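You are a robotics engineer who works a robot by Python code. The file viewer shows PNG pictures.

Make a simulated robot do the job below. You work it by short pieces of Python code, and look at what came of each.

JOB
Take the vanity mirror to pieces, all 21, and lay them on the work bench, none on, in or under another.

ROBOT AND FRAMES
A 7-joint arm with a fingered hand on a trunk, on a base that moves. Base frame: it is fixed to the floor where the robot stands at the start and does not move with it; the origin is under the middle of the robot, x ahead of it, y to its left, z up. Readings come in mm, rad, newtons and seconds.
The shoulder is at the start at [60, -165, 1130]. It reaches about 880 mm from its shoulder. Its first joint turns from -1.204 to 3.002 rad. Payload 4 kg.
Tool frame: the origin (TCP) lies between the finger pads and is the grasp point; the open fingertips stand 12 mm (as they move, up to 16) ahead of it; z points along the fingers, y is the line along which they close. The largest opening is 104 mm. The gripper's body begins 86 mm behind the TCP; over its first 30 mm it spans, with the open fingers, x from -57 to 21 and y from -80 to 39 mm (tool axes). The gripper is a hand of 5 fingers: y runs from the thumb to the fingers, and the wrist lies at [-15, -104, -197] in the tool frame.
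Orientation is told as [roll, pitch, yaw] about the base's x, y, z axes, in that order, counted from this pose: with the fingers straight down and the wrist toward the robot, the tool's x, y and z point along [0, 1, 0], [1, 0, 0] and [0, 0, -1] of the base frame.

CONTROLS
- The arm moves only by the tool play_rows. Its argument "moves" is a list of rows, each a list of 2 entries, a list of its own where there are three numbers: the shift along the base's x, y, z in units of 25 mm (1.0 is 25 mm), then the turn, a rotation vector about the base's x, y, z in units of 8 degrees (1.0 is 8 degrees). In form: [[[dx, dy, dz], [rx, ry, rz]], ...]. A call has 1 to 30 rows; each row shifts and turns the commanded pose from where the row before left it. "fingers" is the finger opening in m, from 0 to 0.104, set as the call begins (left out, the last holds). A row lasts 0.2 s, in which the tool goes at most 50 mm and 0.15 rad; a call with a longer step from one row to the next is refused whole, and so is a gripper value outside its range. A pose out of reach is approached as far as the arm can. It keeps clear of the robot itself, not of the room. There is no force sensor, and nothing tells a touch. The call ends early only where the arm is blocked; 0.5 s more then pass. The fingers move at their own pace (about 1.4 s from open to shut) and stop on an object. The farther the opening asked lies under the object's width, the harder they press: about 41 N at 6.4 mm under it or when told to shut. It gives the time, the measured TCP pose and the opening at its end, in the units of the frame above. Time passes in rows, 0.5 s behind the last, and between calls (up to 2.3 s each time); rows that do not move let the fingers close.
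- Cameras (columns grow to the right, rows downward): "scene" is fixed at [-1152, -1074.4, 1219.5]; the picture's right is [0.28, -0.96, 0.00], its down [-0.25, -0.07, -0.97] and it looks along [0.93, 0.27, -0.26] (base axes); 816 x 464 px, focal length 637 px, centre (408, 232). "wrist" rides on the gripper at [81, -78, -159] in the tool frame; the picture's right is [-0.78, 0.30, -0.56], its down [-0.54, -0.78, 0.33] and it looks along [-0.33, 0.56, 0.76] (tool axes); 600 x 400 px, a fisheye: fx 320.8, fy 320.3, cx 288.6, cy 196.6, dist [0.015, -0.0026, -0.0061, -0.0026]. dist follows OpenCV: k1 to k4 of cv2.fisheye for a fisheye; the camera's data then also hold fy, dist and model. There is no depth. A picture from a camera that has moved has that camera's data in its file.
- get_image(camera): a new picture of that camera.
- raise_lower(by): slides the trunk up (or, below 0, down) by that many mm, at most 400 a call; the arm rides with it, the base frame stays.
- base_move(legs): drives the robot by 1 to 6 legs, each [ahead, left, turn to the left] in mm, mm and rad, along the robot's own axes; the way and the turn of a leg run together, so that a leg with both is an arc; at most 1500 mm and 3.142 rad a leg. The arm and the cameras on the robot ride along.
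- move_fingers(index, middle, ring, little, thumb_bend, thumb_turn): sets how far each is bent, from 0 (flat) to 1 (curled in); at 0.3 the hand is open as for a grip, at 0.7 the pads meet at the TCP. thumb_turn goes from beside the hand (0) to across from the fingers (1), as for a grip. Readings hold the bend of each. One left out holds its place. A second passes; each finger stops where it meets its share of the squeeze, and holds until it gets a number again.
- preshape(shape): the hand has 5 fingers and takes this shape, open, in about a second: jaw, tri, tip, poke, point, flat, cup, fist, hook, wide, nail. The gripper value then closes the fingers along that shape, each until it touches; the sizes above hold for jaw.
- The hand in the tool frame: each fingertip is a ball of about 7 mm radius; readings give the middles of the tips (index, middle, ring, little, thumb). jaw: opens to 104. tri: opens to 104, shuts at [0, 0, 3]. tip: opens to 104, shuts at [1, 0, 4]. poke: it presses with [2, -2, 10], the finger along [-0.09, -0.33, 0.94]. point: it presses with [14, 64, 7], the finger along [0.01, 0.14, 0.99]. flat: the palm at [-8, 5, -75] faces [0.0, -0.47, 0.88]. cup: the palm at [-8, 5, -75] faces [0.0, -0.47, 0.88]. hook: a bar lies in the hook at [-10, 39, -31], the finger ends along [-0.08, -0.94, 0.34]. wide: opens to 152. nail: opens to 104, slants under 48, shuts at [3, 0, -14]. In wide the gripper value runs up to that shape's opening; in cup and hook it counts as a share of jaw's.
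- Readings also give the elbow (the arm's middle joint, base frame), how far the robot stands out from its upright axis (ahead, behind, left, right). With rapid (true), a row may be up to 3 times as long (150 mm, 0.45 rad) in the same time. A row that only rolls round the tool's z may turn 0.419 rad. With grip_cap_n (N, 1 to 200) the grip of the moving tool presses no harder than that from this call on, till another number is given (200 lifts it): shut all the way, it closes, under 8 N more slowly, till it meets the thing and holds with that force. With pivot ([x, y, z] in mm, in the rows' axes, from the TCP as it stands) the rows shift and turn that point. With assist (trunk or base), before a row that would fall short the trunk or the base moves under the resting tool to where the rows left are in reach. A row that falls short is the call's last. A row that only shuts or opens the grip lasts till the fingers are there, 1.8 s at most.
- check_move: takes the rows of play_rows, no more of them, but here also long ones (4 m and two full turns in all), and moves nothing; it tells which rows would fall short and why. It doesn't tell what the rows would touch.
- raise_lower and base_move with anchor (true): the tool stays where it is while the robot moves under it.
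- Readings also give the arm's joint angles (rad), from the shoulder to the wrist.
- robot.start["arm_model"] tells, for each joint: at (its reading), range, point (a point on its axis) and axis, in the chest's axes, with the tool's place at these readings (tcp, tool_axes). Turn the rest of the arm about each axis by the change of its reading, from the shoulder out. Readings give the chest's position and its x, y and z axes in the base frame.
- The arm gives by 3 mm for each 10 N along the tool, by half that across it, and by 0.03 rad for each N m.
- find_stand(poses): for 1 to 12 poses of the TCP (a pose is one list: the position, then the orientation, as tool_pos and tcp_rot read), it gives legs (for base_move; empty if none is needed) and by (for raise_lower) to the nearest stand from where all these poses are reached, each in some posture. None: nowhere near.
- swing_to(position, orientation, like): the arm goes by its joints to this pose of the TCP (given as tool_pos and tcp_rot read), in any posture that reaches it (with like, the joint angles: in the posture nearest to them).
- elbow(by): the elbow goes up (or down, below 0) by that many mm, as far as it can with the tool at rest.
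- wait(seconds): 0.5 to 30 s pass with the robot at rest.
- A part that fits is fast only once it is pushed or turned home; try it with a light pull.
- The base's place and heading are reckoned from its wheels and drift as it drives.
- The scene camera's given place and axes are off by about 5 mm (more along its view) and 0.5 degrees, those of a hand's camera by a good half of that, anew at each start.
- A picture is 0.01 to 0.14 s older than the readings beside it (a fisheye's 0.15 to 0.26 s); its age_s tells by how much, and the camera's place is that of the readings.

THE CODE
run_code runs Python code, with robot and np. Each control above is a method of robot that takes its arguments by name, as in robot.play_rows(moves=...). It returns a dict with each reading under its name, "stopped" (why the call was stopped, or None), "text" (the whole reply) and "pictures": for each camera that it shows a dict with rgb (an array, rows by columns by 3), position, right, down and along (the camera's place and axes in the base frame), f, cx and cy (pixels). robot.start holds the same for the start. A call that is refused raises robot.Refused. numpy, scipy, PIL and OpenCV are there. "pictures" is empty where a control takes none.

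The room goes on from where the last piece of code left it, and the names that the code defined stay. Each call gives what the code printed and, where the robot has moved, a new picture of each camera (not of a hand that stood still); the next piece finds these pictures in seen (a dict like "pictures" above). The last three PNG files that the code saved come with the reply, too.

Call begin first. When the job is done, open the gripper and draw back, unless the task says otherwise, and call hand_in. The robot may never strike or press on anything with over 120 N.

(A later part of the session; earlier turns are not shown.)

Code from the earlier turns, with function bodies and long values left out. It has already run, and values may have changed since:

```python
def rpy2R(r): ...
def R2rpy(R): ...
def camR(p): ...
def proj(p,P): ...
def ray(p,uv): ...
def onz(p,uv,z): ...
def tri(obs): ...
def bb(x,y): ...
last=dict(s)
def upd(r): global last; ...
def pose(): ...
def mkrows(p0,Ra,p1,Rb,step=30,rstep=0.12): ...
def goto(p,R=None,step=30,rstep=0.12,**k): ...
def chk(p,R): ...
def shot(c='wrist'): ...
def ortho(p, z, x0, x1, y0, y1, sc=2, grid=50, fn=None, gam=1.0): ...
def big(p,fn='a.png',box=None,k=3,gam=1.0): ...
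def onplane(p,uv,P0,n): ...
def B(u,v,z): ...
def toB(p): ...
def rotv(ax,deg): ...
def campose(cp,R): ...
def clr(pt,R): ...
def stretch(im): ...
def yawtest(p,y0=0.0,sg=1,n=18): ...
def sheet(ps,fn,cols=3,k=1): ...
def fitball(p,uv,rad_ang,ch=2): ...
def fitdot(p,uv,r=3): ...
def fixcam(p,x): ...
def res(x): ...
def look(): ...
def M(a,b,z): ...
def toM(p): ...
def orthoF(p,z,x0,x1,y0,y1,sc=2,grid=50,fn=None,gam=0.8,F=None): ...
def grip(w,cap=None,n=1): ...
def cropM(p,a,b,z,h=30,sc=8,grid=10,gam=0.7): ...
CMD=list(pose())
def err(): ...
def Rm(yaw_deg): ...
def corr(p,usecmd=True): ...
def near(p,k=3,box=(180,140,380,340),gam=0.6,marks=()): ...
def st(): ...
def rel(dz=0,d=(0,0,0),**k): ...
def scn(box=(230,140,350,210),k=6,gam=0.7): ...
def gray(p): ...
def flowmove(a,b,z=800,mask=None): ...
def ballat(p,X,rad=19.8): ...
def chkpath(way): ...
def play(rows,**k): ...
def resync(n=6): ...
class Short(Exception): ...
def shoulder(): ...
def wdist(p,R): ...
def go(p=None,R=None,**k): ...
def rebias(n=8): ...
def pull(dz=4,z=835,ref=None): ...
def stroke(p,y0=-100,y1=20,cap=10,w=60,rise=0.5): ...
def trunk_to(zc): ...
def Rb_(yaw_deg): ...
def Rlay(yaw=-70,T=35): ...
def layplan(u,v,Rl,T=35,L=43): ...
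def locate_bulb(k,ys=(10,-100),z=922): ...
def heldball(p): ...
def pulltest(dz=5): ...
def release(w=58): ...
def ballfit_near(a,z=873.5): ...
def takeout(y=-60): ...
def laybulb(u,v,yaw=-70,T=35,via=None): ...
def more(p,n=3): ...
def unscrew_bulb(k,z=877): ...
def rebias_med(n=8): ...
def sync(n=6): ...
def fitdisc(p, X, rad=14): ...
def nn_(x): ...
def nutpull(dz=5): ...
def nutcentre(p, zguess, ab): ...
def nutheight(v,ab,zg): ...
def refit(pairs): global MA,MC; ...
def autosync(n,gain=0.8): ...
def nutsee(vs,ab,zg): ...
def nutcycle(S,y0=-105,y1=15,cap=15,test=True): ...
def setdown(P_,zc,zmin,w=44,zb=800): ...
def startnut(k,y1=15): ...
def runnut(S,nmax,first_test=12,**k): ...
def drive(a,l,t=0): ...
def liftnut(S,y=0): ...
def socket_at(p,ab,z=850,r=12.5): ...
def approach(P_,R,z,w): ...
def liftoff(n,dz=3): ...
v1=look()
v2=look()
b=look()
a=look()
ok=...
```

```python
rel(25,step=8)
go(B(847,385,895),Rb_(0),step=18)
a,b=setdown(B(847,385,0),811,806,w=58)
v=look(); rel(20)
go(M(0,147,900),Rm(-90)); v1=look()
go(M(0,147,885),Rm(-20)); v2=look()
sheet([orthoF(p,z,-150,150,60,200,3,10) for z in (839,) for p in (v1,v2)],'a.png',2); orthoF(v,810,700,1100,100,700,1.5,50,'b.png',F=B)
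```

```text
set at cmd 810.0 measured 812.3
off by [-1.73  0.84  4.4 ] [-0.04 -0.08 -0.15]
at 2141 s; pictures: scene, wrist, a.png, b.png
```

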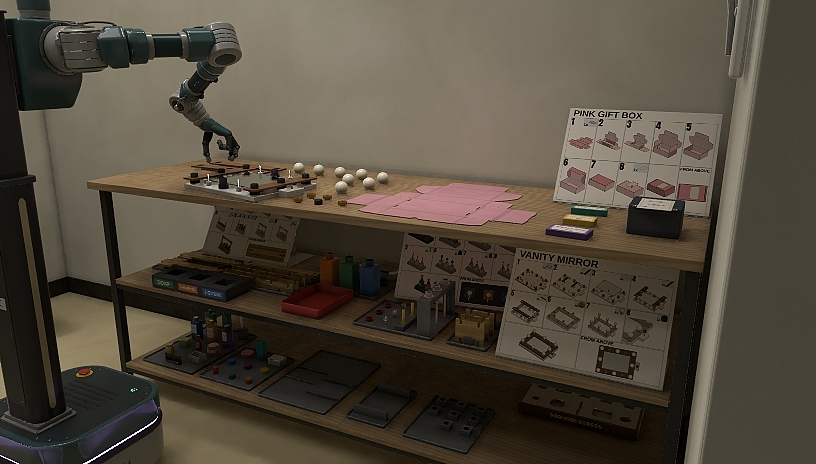

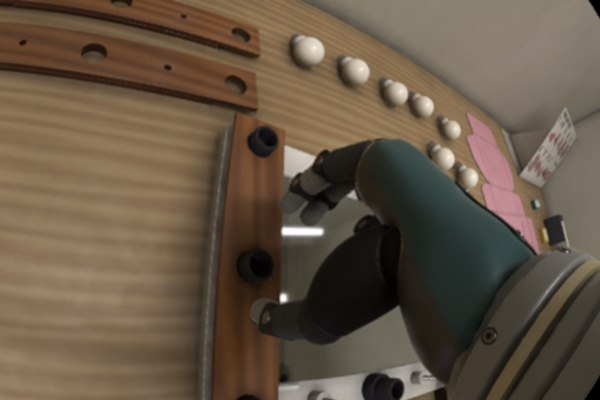

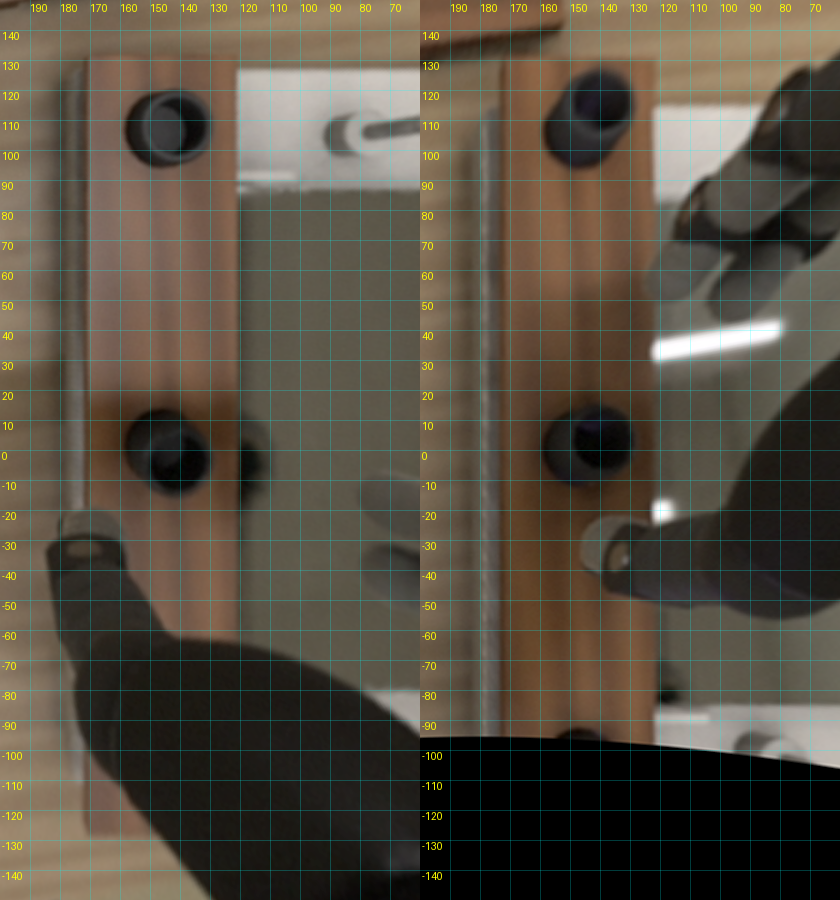

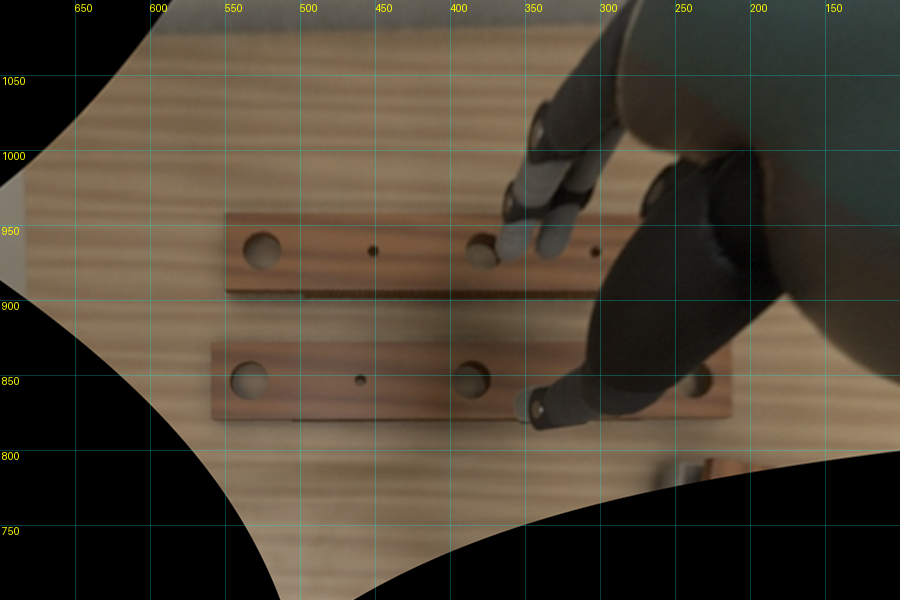

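```python
approach(M(1.3,146.5,0),Rm(-90),844,64); a=look(); st()
for i in range(2):
    if err()[0][2]<0.8: rel(-1.2,quiet=True); st()
grip(0,8); grip(0,8,2); b=look(); st()
ok=liftoff(2); c=look()
sheet([near(x,3,(170,140,370,340),0.5) for x in (a,b,c)],'a.png',3); scn((175,135,290,205),8).save('c.png')
```

```text
tcp [  0.64 146.2  845.2 ] err [-0.73 -0.05  1.2 ] open 62.6 tips [9.3, 38.1, 4.4] [-8.6, 39.6, 3.7] [0.3, -39.1, 2.9]
tcp [  0.87 145.   847.3 ] err [-0.93 -1.25  3.3 ] open 36.7 tips [7.4, 24.2, 3.9] [-9.2, 26.5, 4.5] [-0.1, -23.8, 1.7]
   847.0 [-0.93 -1.55  1.2 ] 36.6
   850.0 [-2.03  0.25  1.2 ] 36.1
at 2152 s; pictures: scene, wrist, a.png, c.png
```

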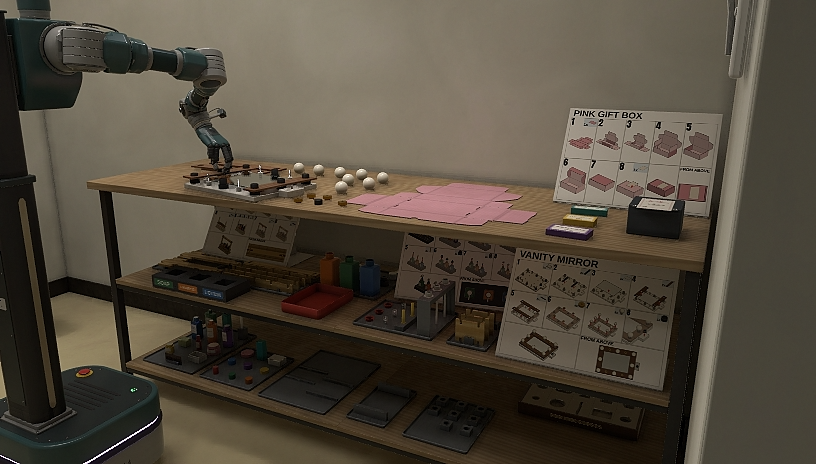

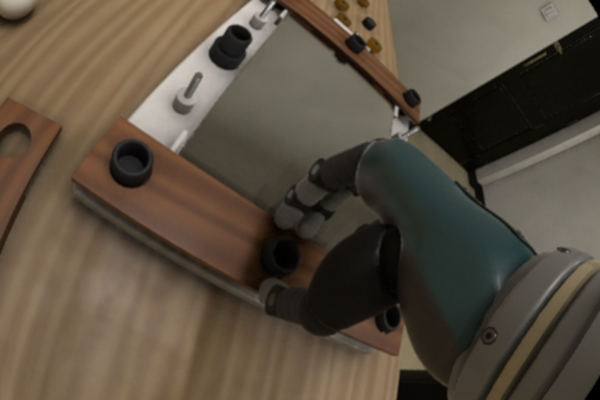

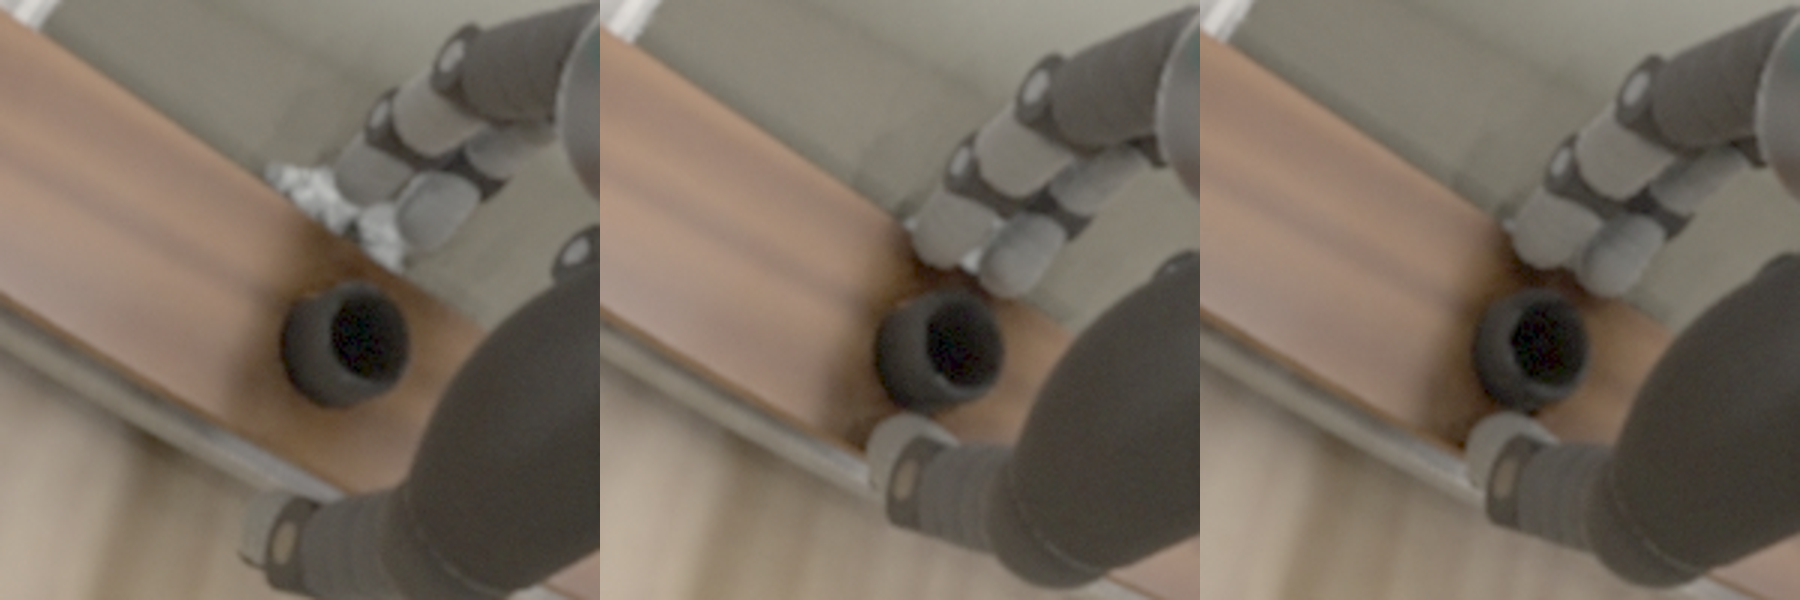

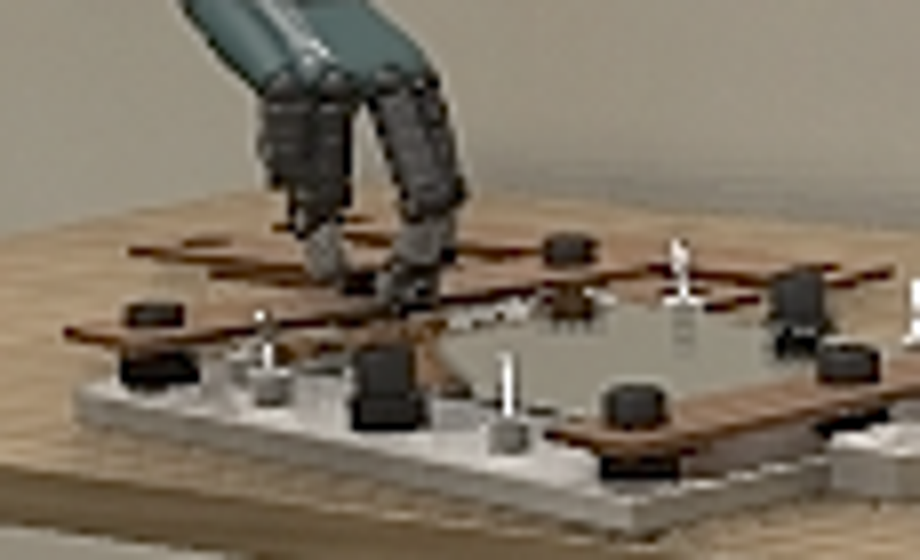

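```python
rel(-4.5,step=1.5,quiet=True); release(64); st()
go(M(1.3,146.5,860),quiet=True); sync(6)
for z in (847,845,843.5,842,840.5,839):
    go(M(1.3,146.5,z),step=2,quiet=True); print(z,pose()[0][2],last['fingertips'][0],last['fingertips'][4])
    if err()[0][2]>2.4: break
near(look(),3,(170,140,370,340),0.5).save('a.png')
```

```text
tcp [  1.04 146.24 845.9 ] err [-0.33 -0.15  0.4 ] open 65.2 tips [9.2, 39.2, 3.8] [-8.2, 39.3, 4.6] [0.1, -40.2, 2.9]
rebias [-0.26 -0.07  0.75 -0.04  0.03  0.  ]
847 846.0 [9.2, 39.2, 3.8] [0.1, -40.2, 2.9]
845 845.0 [9.2, 39.2, 3.8] [0.1, -40.2, 2.9]
843.5 844.3 [9.2, 39.2, 3.8] [0.1, -40.2, 2.9]
842 844.1 [9.2, 39.2, 3.8] [0.1, -40.2, 2.9]
840.5 842.9 [8.3, 38.5, 4.4] [0.1, -40.2, 2.9]
839 842.7 [8.3, 38.5, 4.4] [0.1, -40.2, 2.9]
at 2163 s; pictures: scene, wrist, a.png
```

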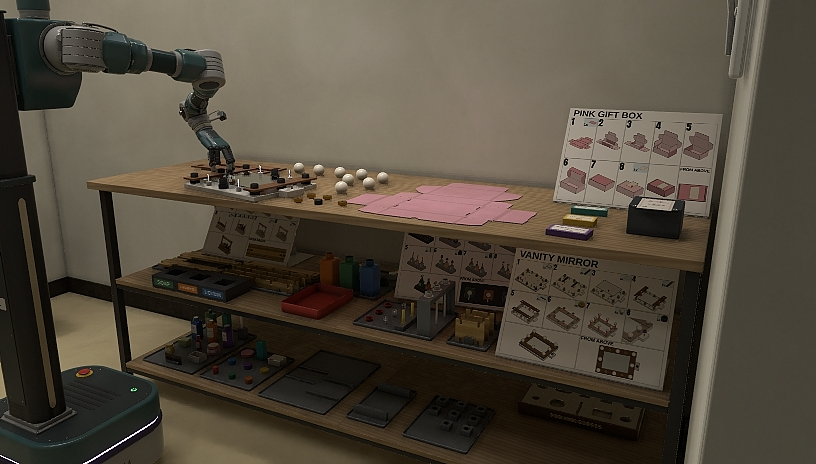

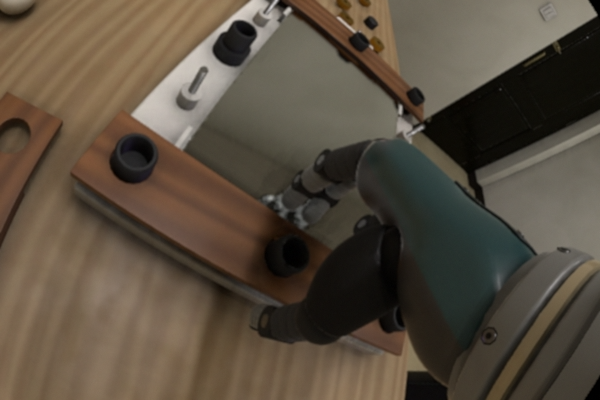

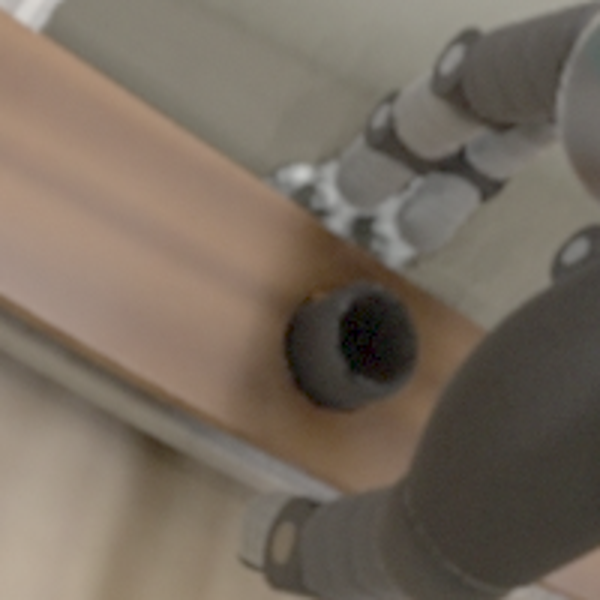

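```python
def tilted(R,deg): return R@rotv([1,0,0],deg)
Rt=tilted(Rm(-90),-3); print('thumb z',(Rt@np.array([0,-32,3]))[2],'finger z',(Rt@np.array([0,32,4]))[2])
go(M(1.3,146.5,845),quiet=True); go(None,Rt,quiet=True); grip(56); go(M(1.3,146.5,840),step=2,quiet=True); st()
grip(38,10); grip(38,10,2); b=look(); st()
ok=liftoff(3); c=look()
sheet([near(x,3,(170,140,370,340),0.5) for x in (b,c)],'a.png',3); scn((175,135,290,205),8).save('c.png')
```

```text
thumb z -4.670639204037924 finger z -2.3197675392440926
tcp [  0.86 146.17 839.7 ] err [-0.53 -0.15 -0.3 ] open 57.0 tips [7.8, 35.1, 4.2] [-9.3, 35.1, 2.2] [-0.6, -35.6, 2.8]
tcp [  1.36 146.25 839.9 ] err [-0.03 -0.25 -0.1 ] open 45.0 tips [8.4, 29.4, 4.6] [-9.5, 29.6, 3.1] [0.2, -30.2, 2.1]
   843.0 [-0.13 -0.25  0.9 ] 42.6
   846.0 [-1.03  1.55 -1.  ] 39.3
   849.0 [-1.23  0.95 -1.7 ] 40.3
at 2171 s; pictures: scene, wrist, a.png, c.png
```

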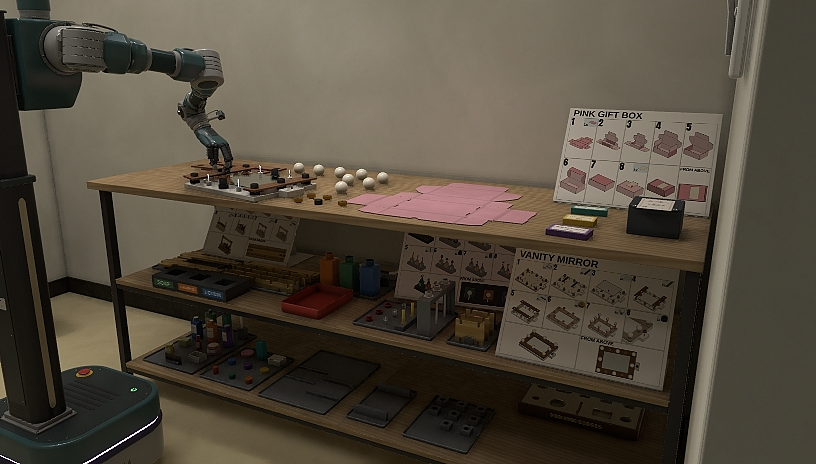

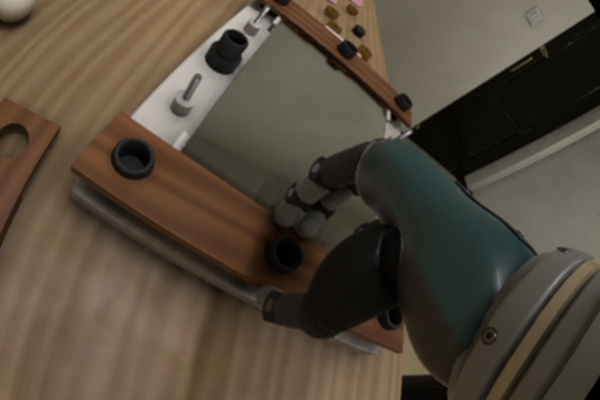

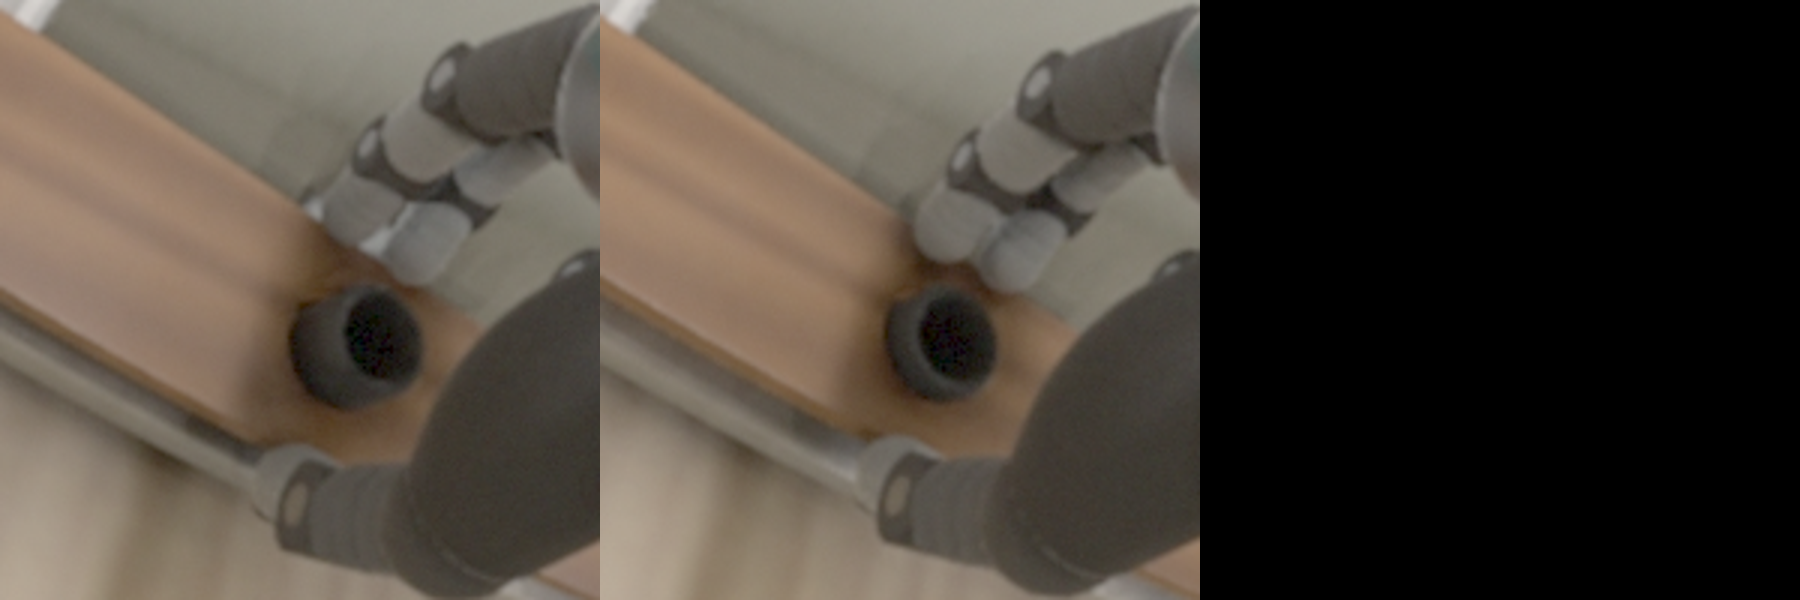

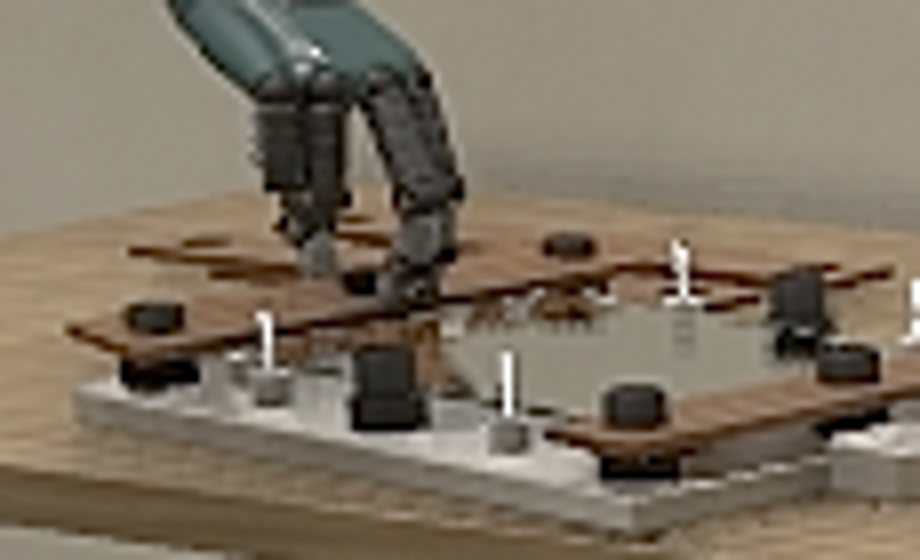

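```python
rel(-6.5,step=1.5,quiet=True); release(60); rel(28,step=6,quiet=True); go(None,Rm(-90)); sync(4)
go(M(113,146.5,875)); v=look()
orthoF(v,838,-40,150,60,200,5,10,'b.png')
```

```text
rebias [-1.6   0.3   0.55  0.08 -0.03 -0.16]
at 2181 s; pictures: scene, wrist, b.png
```

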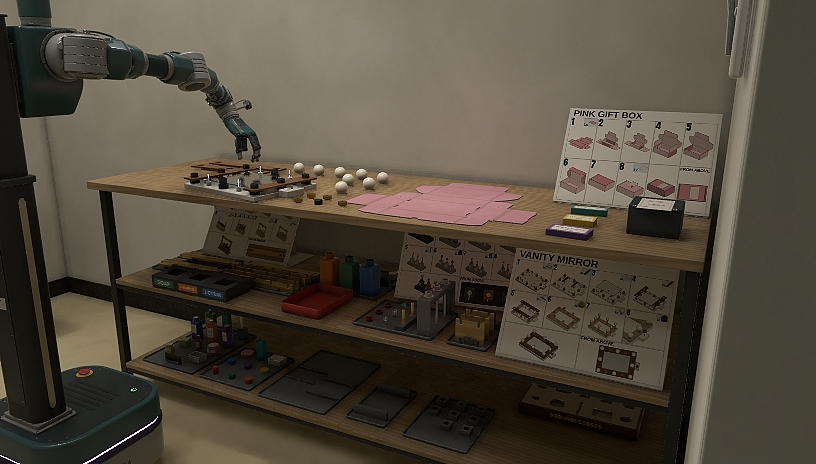

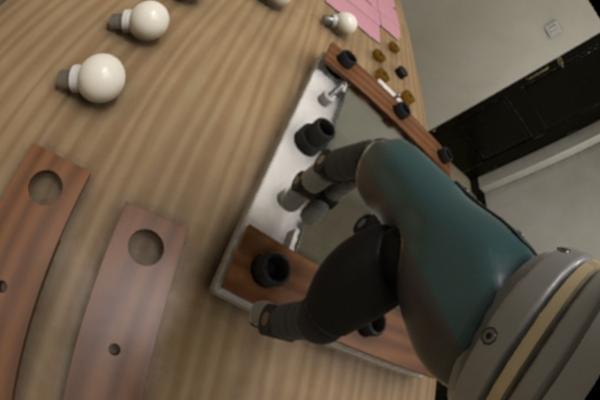

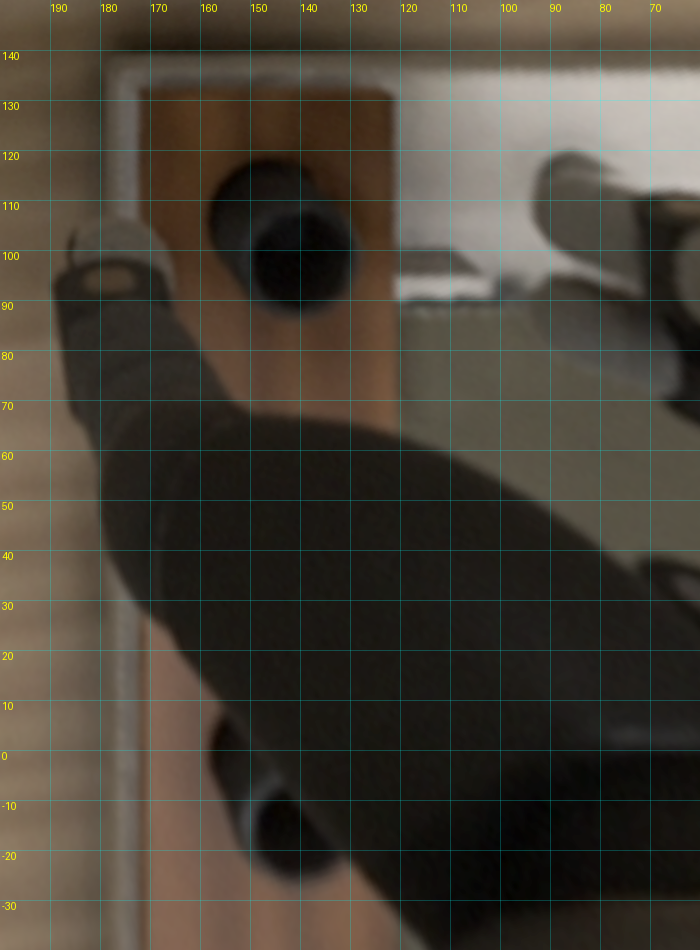

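```python
approach(M(111.5,146.7,0),Rm(-90),838.5,62); a=look(); st()
grip(0,25); grip(0,25,1); b=look(); st()
ok=liftoff(3); c=look(); st()
sheet([near(x,3,(170,140,370,340),0.5) for x in (a,b,c)],'a.png',3); scn((175,135,290,205),8).save('c.png')
```

```text
tcp [111.01 148.79 838.6 ] err [0.28 2.13 0.1 ] open 62.1 tips [8.2, 38.1, 3.5] [-8.2, 38.0, 3.9] [-0.8, -39.6, 3.1]
tcp [112.35 147.8  838.7 ] err [1.18 0.73 0.2 ] open 40.6 tips [8.5, 30.2, 4.4] [-8.1, 30.1, 3.7] [0.4, -28.5, 3.0]
   841.5 [ 1.18 -1.07  0.6 ] 40.7
   844.5 [ 0.78 -0.57  0.6 ] 40.2
   847.5 [ 0.28 -1.27 -0.9 ] 39.9
tcp [112.21 145.61 846.5 ] err [ 0.28 -1.27 -1.  ] open 39.9 tips [8.8, 28.7, 3.8] [-9.3, 28.3, 3.9] [0.1, -30.5, 3.3]
at 2192 s; pictures: scene, wrist, a.png, c.png
```

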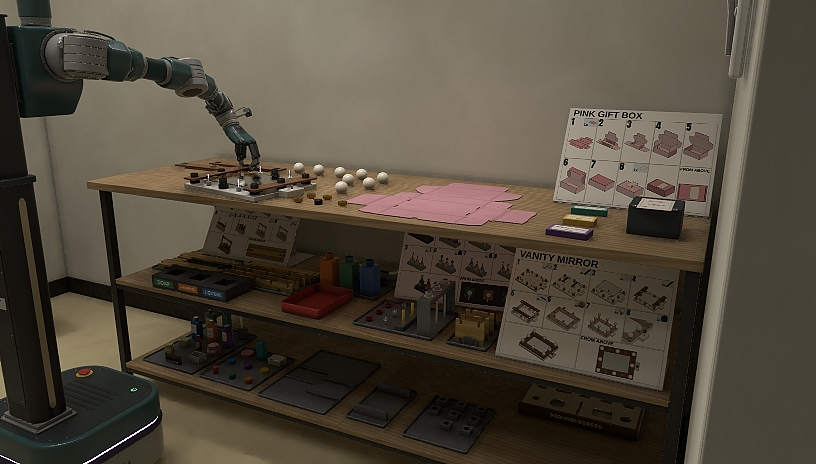

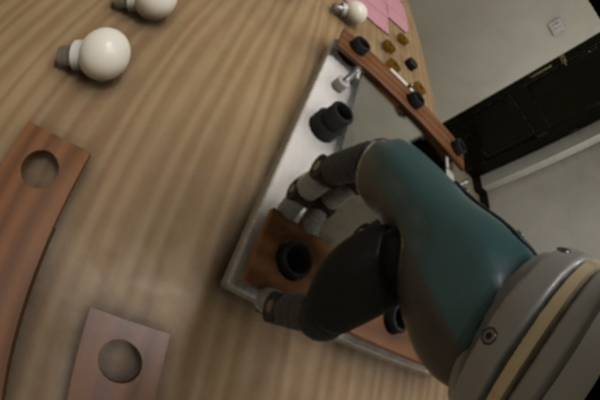

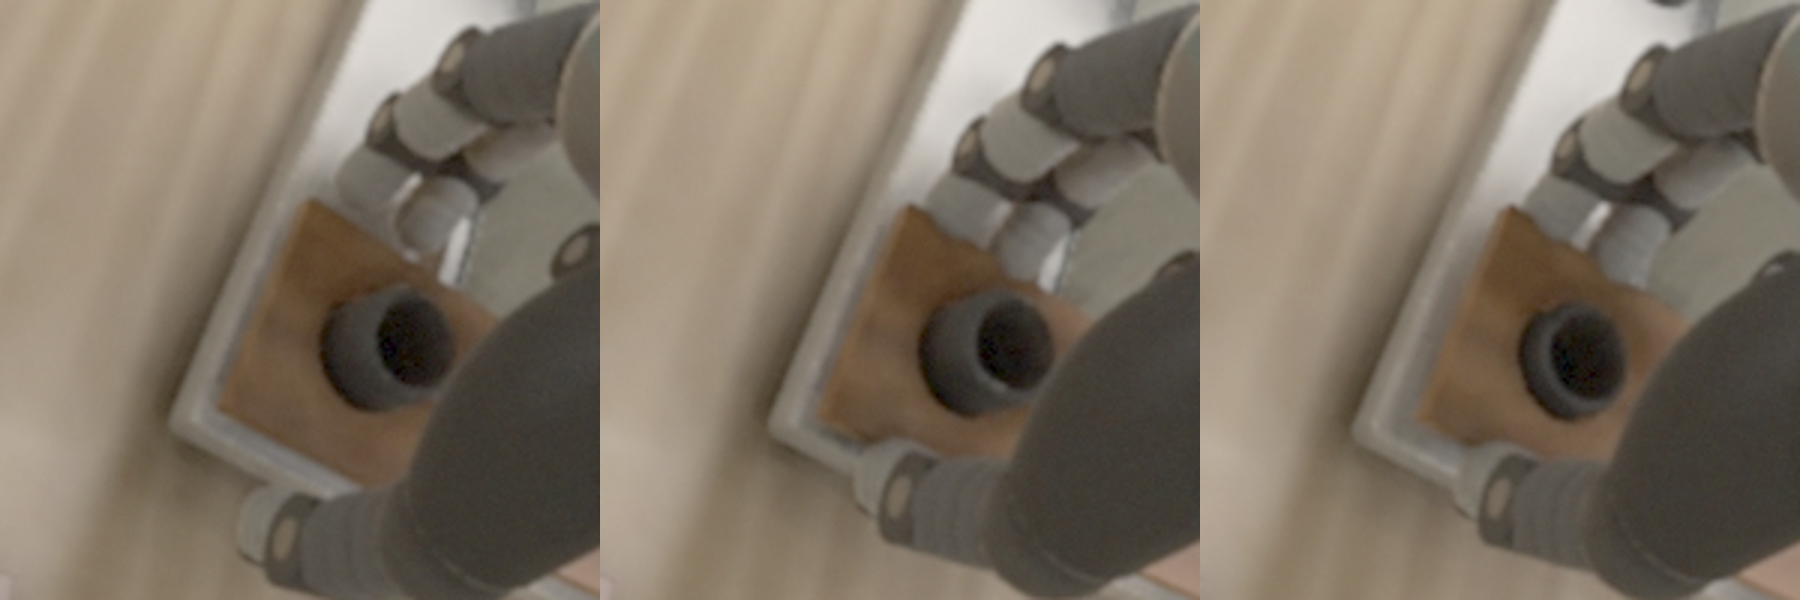

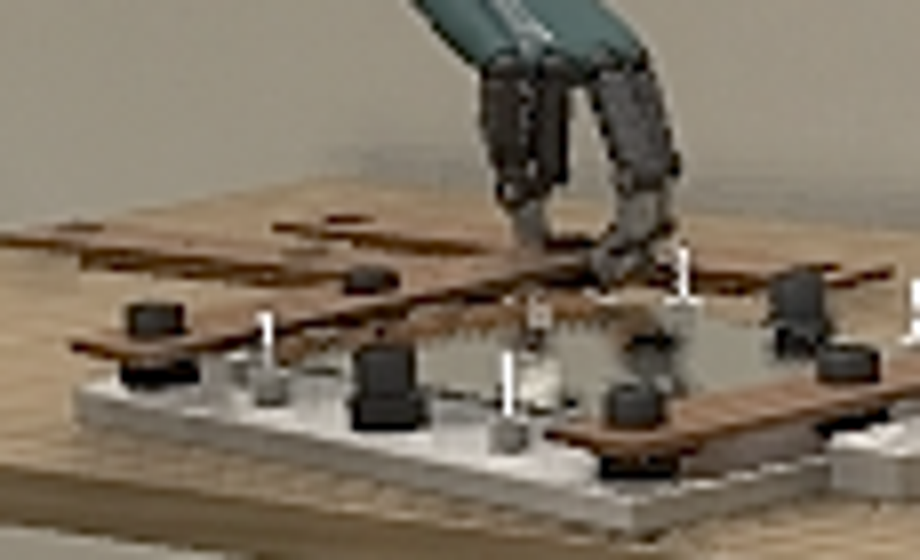

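```python
# rotate about the closing line so that the -x (near) end rises
Rp=CMD[1]@rotv([0,1,0],-4); print('near end dz',(Rp@np.array([-240,0,0]))[2]-(CMD[1]@np.array([-240,0,0]))[2])
Rp2=CMD[1]@rotv([0,1,0],4); print('alt',(Rp2@np.array([-240,0,0]))[2]-(CMD[1]@np.array([-240,0,0]))[2])
c=look(); orthoF(c,810,700,1000,100,500,2.5,20,'b.png',F=B)
```

```text
near end dz 16.7422431980499
alt -16.74084009129361
at 2192 s; pictures: scene, wrist, b.png
```

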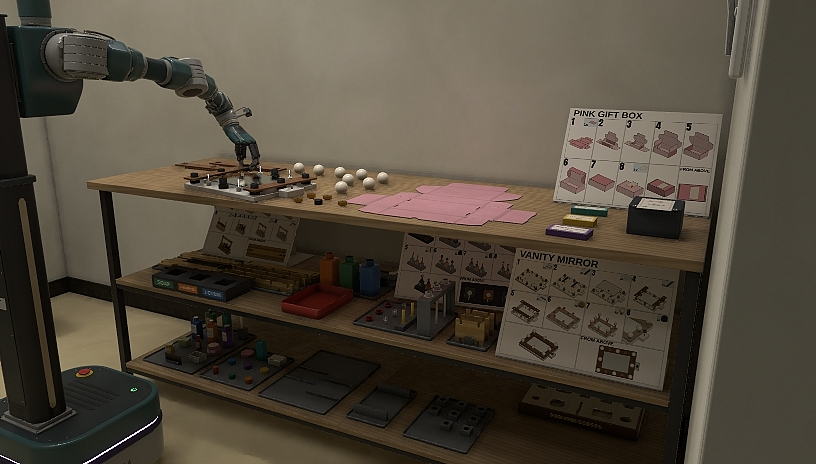

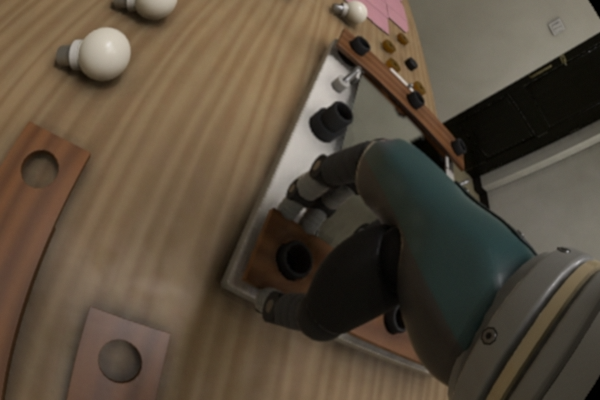

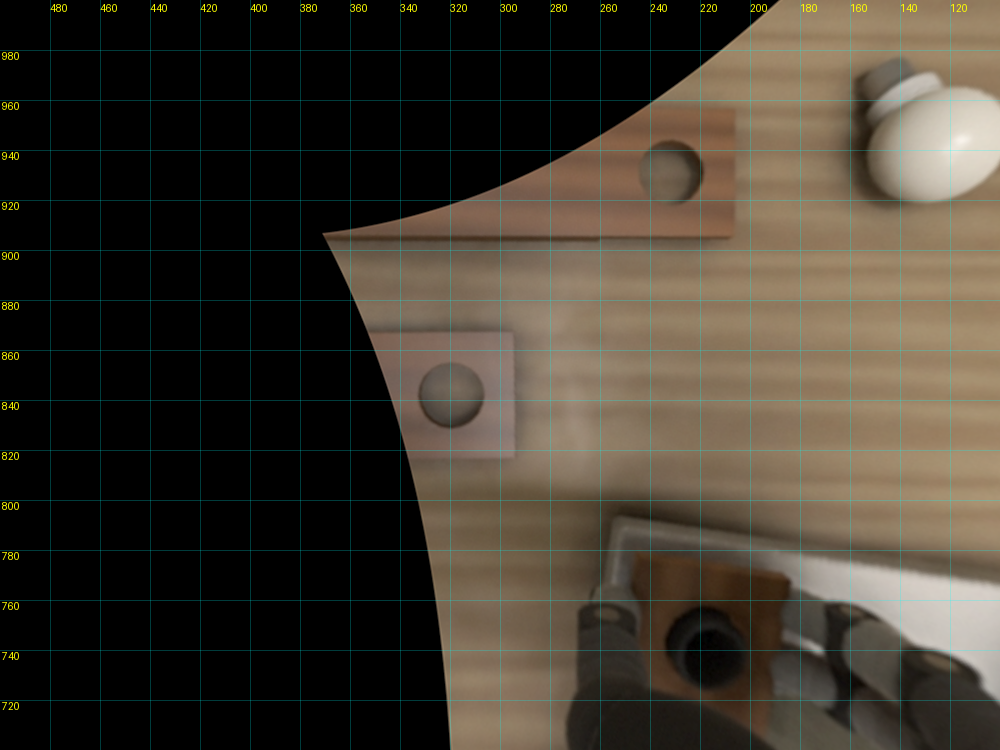

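```python
Rbase=CMD[1].copy(); ss=[scn((175,140,275,200),8)]
for dg in (-2,-4,-6):
    go(None,Rbase@rotv([0,1,0],dg),rstep=0.015,quiet=True); upd(robot.wait(seconds=0.5)); st(); ss.append(scn((175,140,275,200),8))
sheet(ss,'c.png',2)
```

```text
tcp [111.73 145.75 846.2 ] err [-0.12 -0.97 -1.3 ] open 39.9 tips [8.8, 28.7, 3.8] [-9.3, 28.3, 3.9] [0.1, -30.5, 3.3]
tcp [112.52 145.94 846.2 ] err [ 0.68 -1.07 -1.3 ] open 39.9 tips [8.8, 28.7, 3.8] [-9.1, 30.2, 4.8] [-1.0, -29.0, 2.9]
tcp [112.91 147.16 846.5 ] err [ 1.48 -0.07 -1.  ] open 40.7 tips [6.3, 28.1, 4.0] [-8.5, 30.0, 4.0] [-1.0, -29.0, 2.9]
at 2197 s; pictures: scene, wrist, c.png
```

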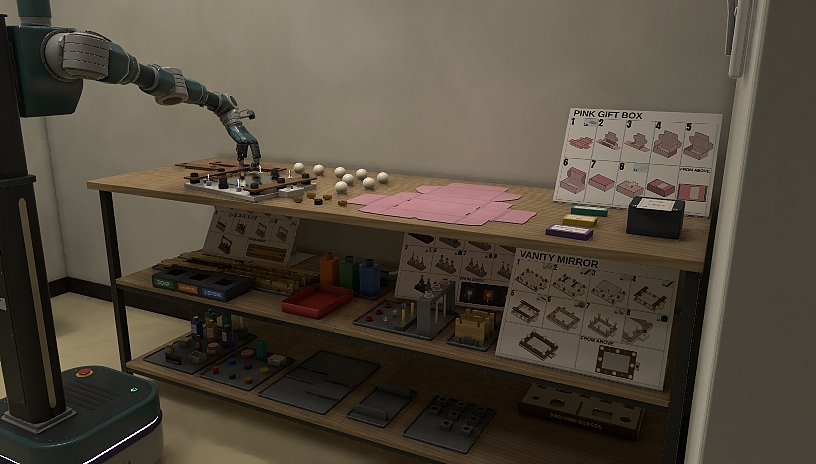

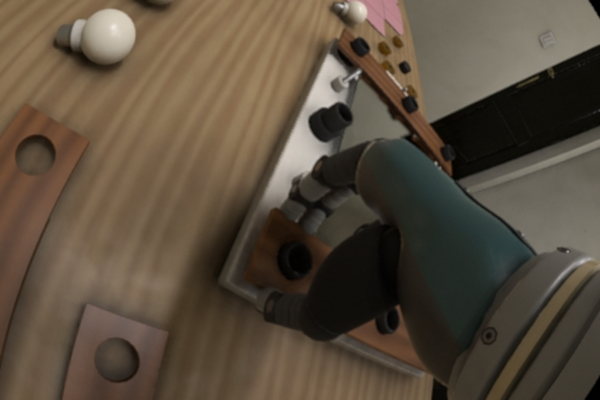

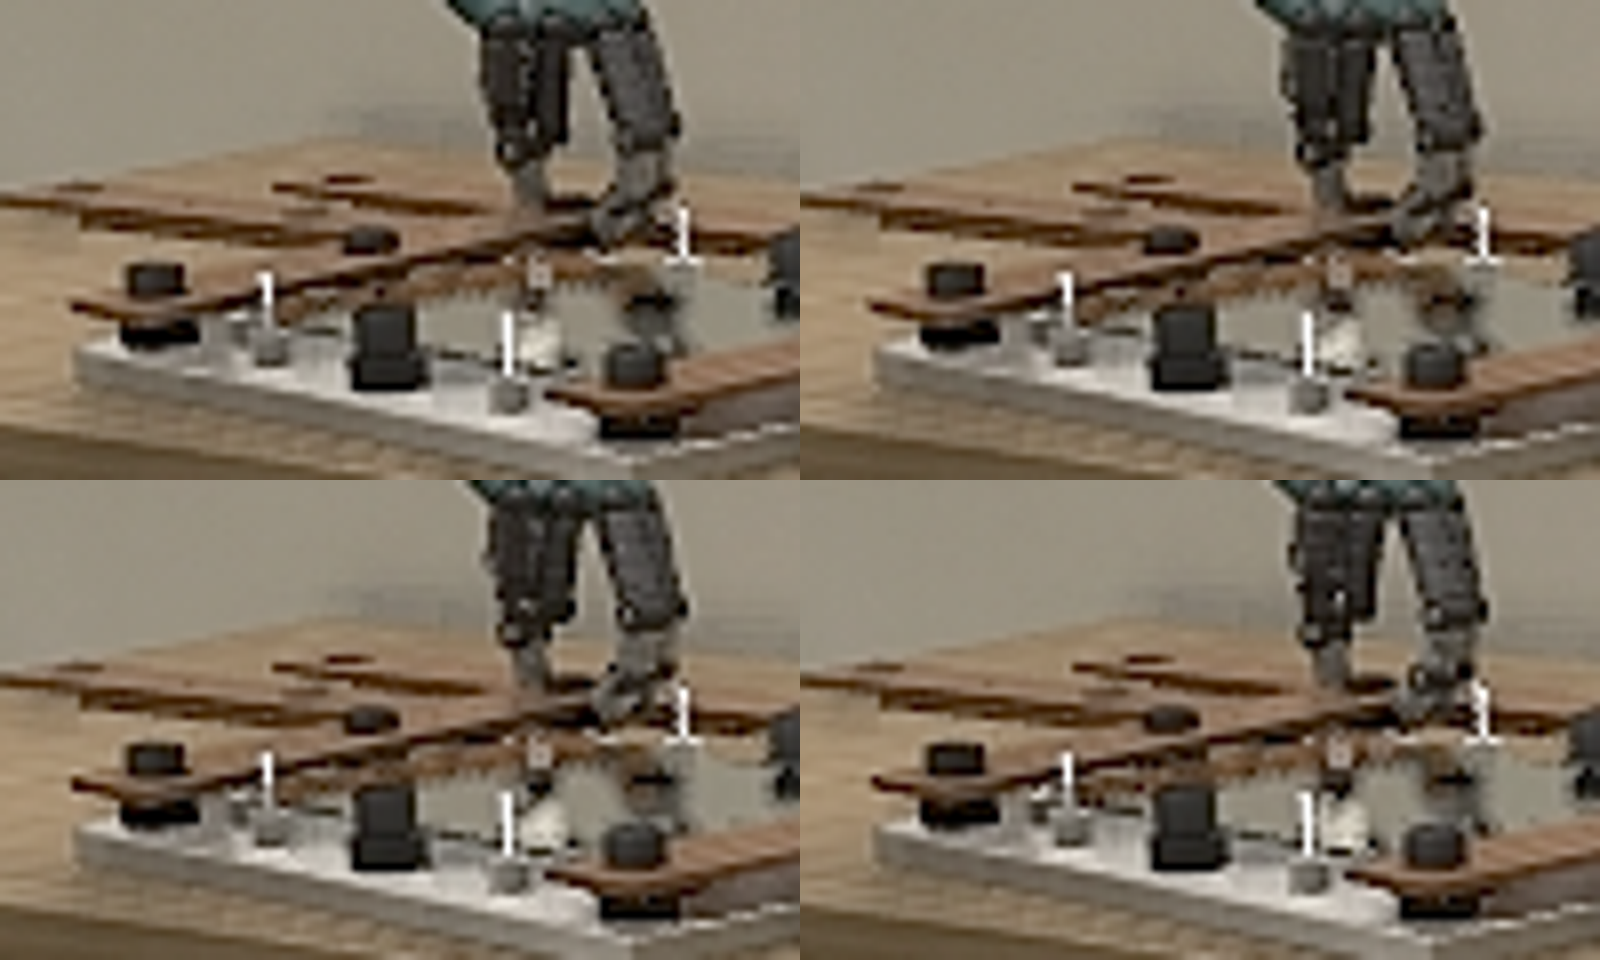

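```python
go(None,Rbase,rstep=0.03,quiet=True); rel(-8.5,step=1.5,quiet=True); release(62); rel(30,step=6,quiet=True); sync(4)
approach(M(1.3,146.7,0),Rm(-90),843.0,60); a=look(); st()
grip(0,8); grip(0,8,2); b=look(); st(); ss=[scn((175,140,275,200),8)]
ims=[a,b]
for i in range(3):
    ok=liftoff(2); ss.append(scn((175,140,275,200),8)); print(last['fingertips'])
    if not ok: break
ims.append(look())
sheet([near(x,3,(170,140,370,340),0.5) for x in ims],'a.png',3); sheet(ss,'c.png',2)
```

```text
rebias [-1.34  1.48 -0.07 -0.2  -0.62  0.27]
tcp [  1.9  146.24 842.9 ] err [ 0.4  -0.64 -0.1 ] open 59.5 tips [8.3, 36.7, 3.8] [-8.1, 37.0, 3.9] [0.1, -38.1, 2.9]
tcp [  1.04 144.85 846.4 ] err [-0.9  -1.64  3.4 ] open 36.9 tips [7.6, 23.3, 2.6] [-9.0, 26.4, 3.4] [0.5, -25.1, 2.1]
   846.0 [-0.8  -1.44  0.5 ] 36.9
   849.0 [ 0.5  -1.04  1.6 ] 36.6
[[8.9, 23.7, 3.4], [-9.0, 26.4, 3.4], [-24.5, -5.1, -65.0], [-37.2, -5.5, -70.3], [-0.1, -23.3, 2.6]]
   852.0 [-0.9  -0.94  0.9 ] 36.6
   855.0 [ 1.   -0.84 -1.4 ] 36.6
[[9.4, 24.6, 4.1], [-9.0, 26.4, 3.4], [-24.5, -5.1, -65.0], [-37.2, -5.5, -70.3], [-0.1, -23.3, 2.6]]
   858.0 [-0.8  -0.94 -1.5 ] 36.6
   861.0 [-0.5  -0.84 -1.5 ] 36.6
[[9.4, 24.6, 4.1], [-9.0, 26.4, 3.4], [-24.5, -5.1, -65.0], [-37.2, -5.5, -70.3], [-0.1, -23.3, 2.6]]
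at 2217 s; pictures: scene, wrist, a.png, c.png
```

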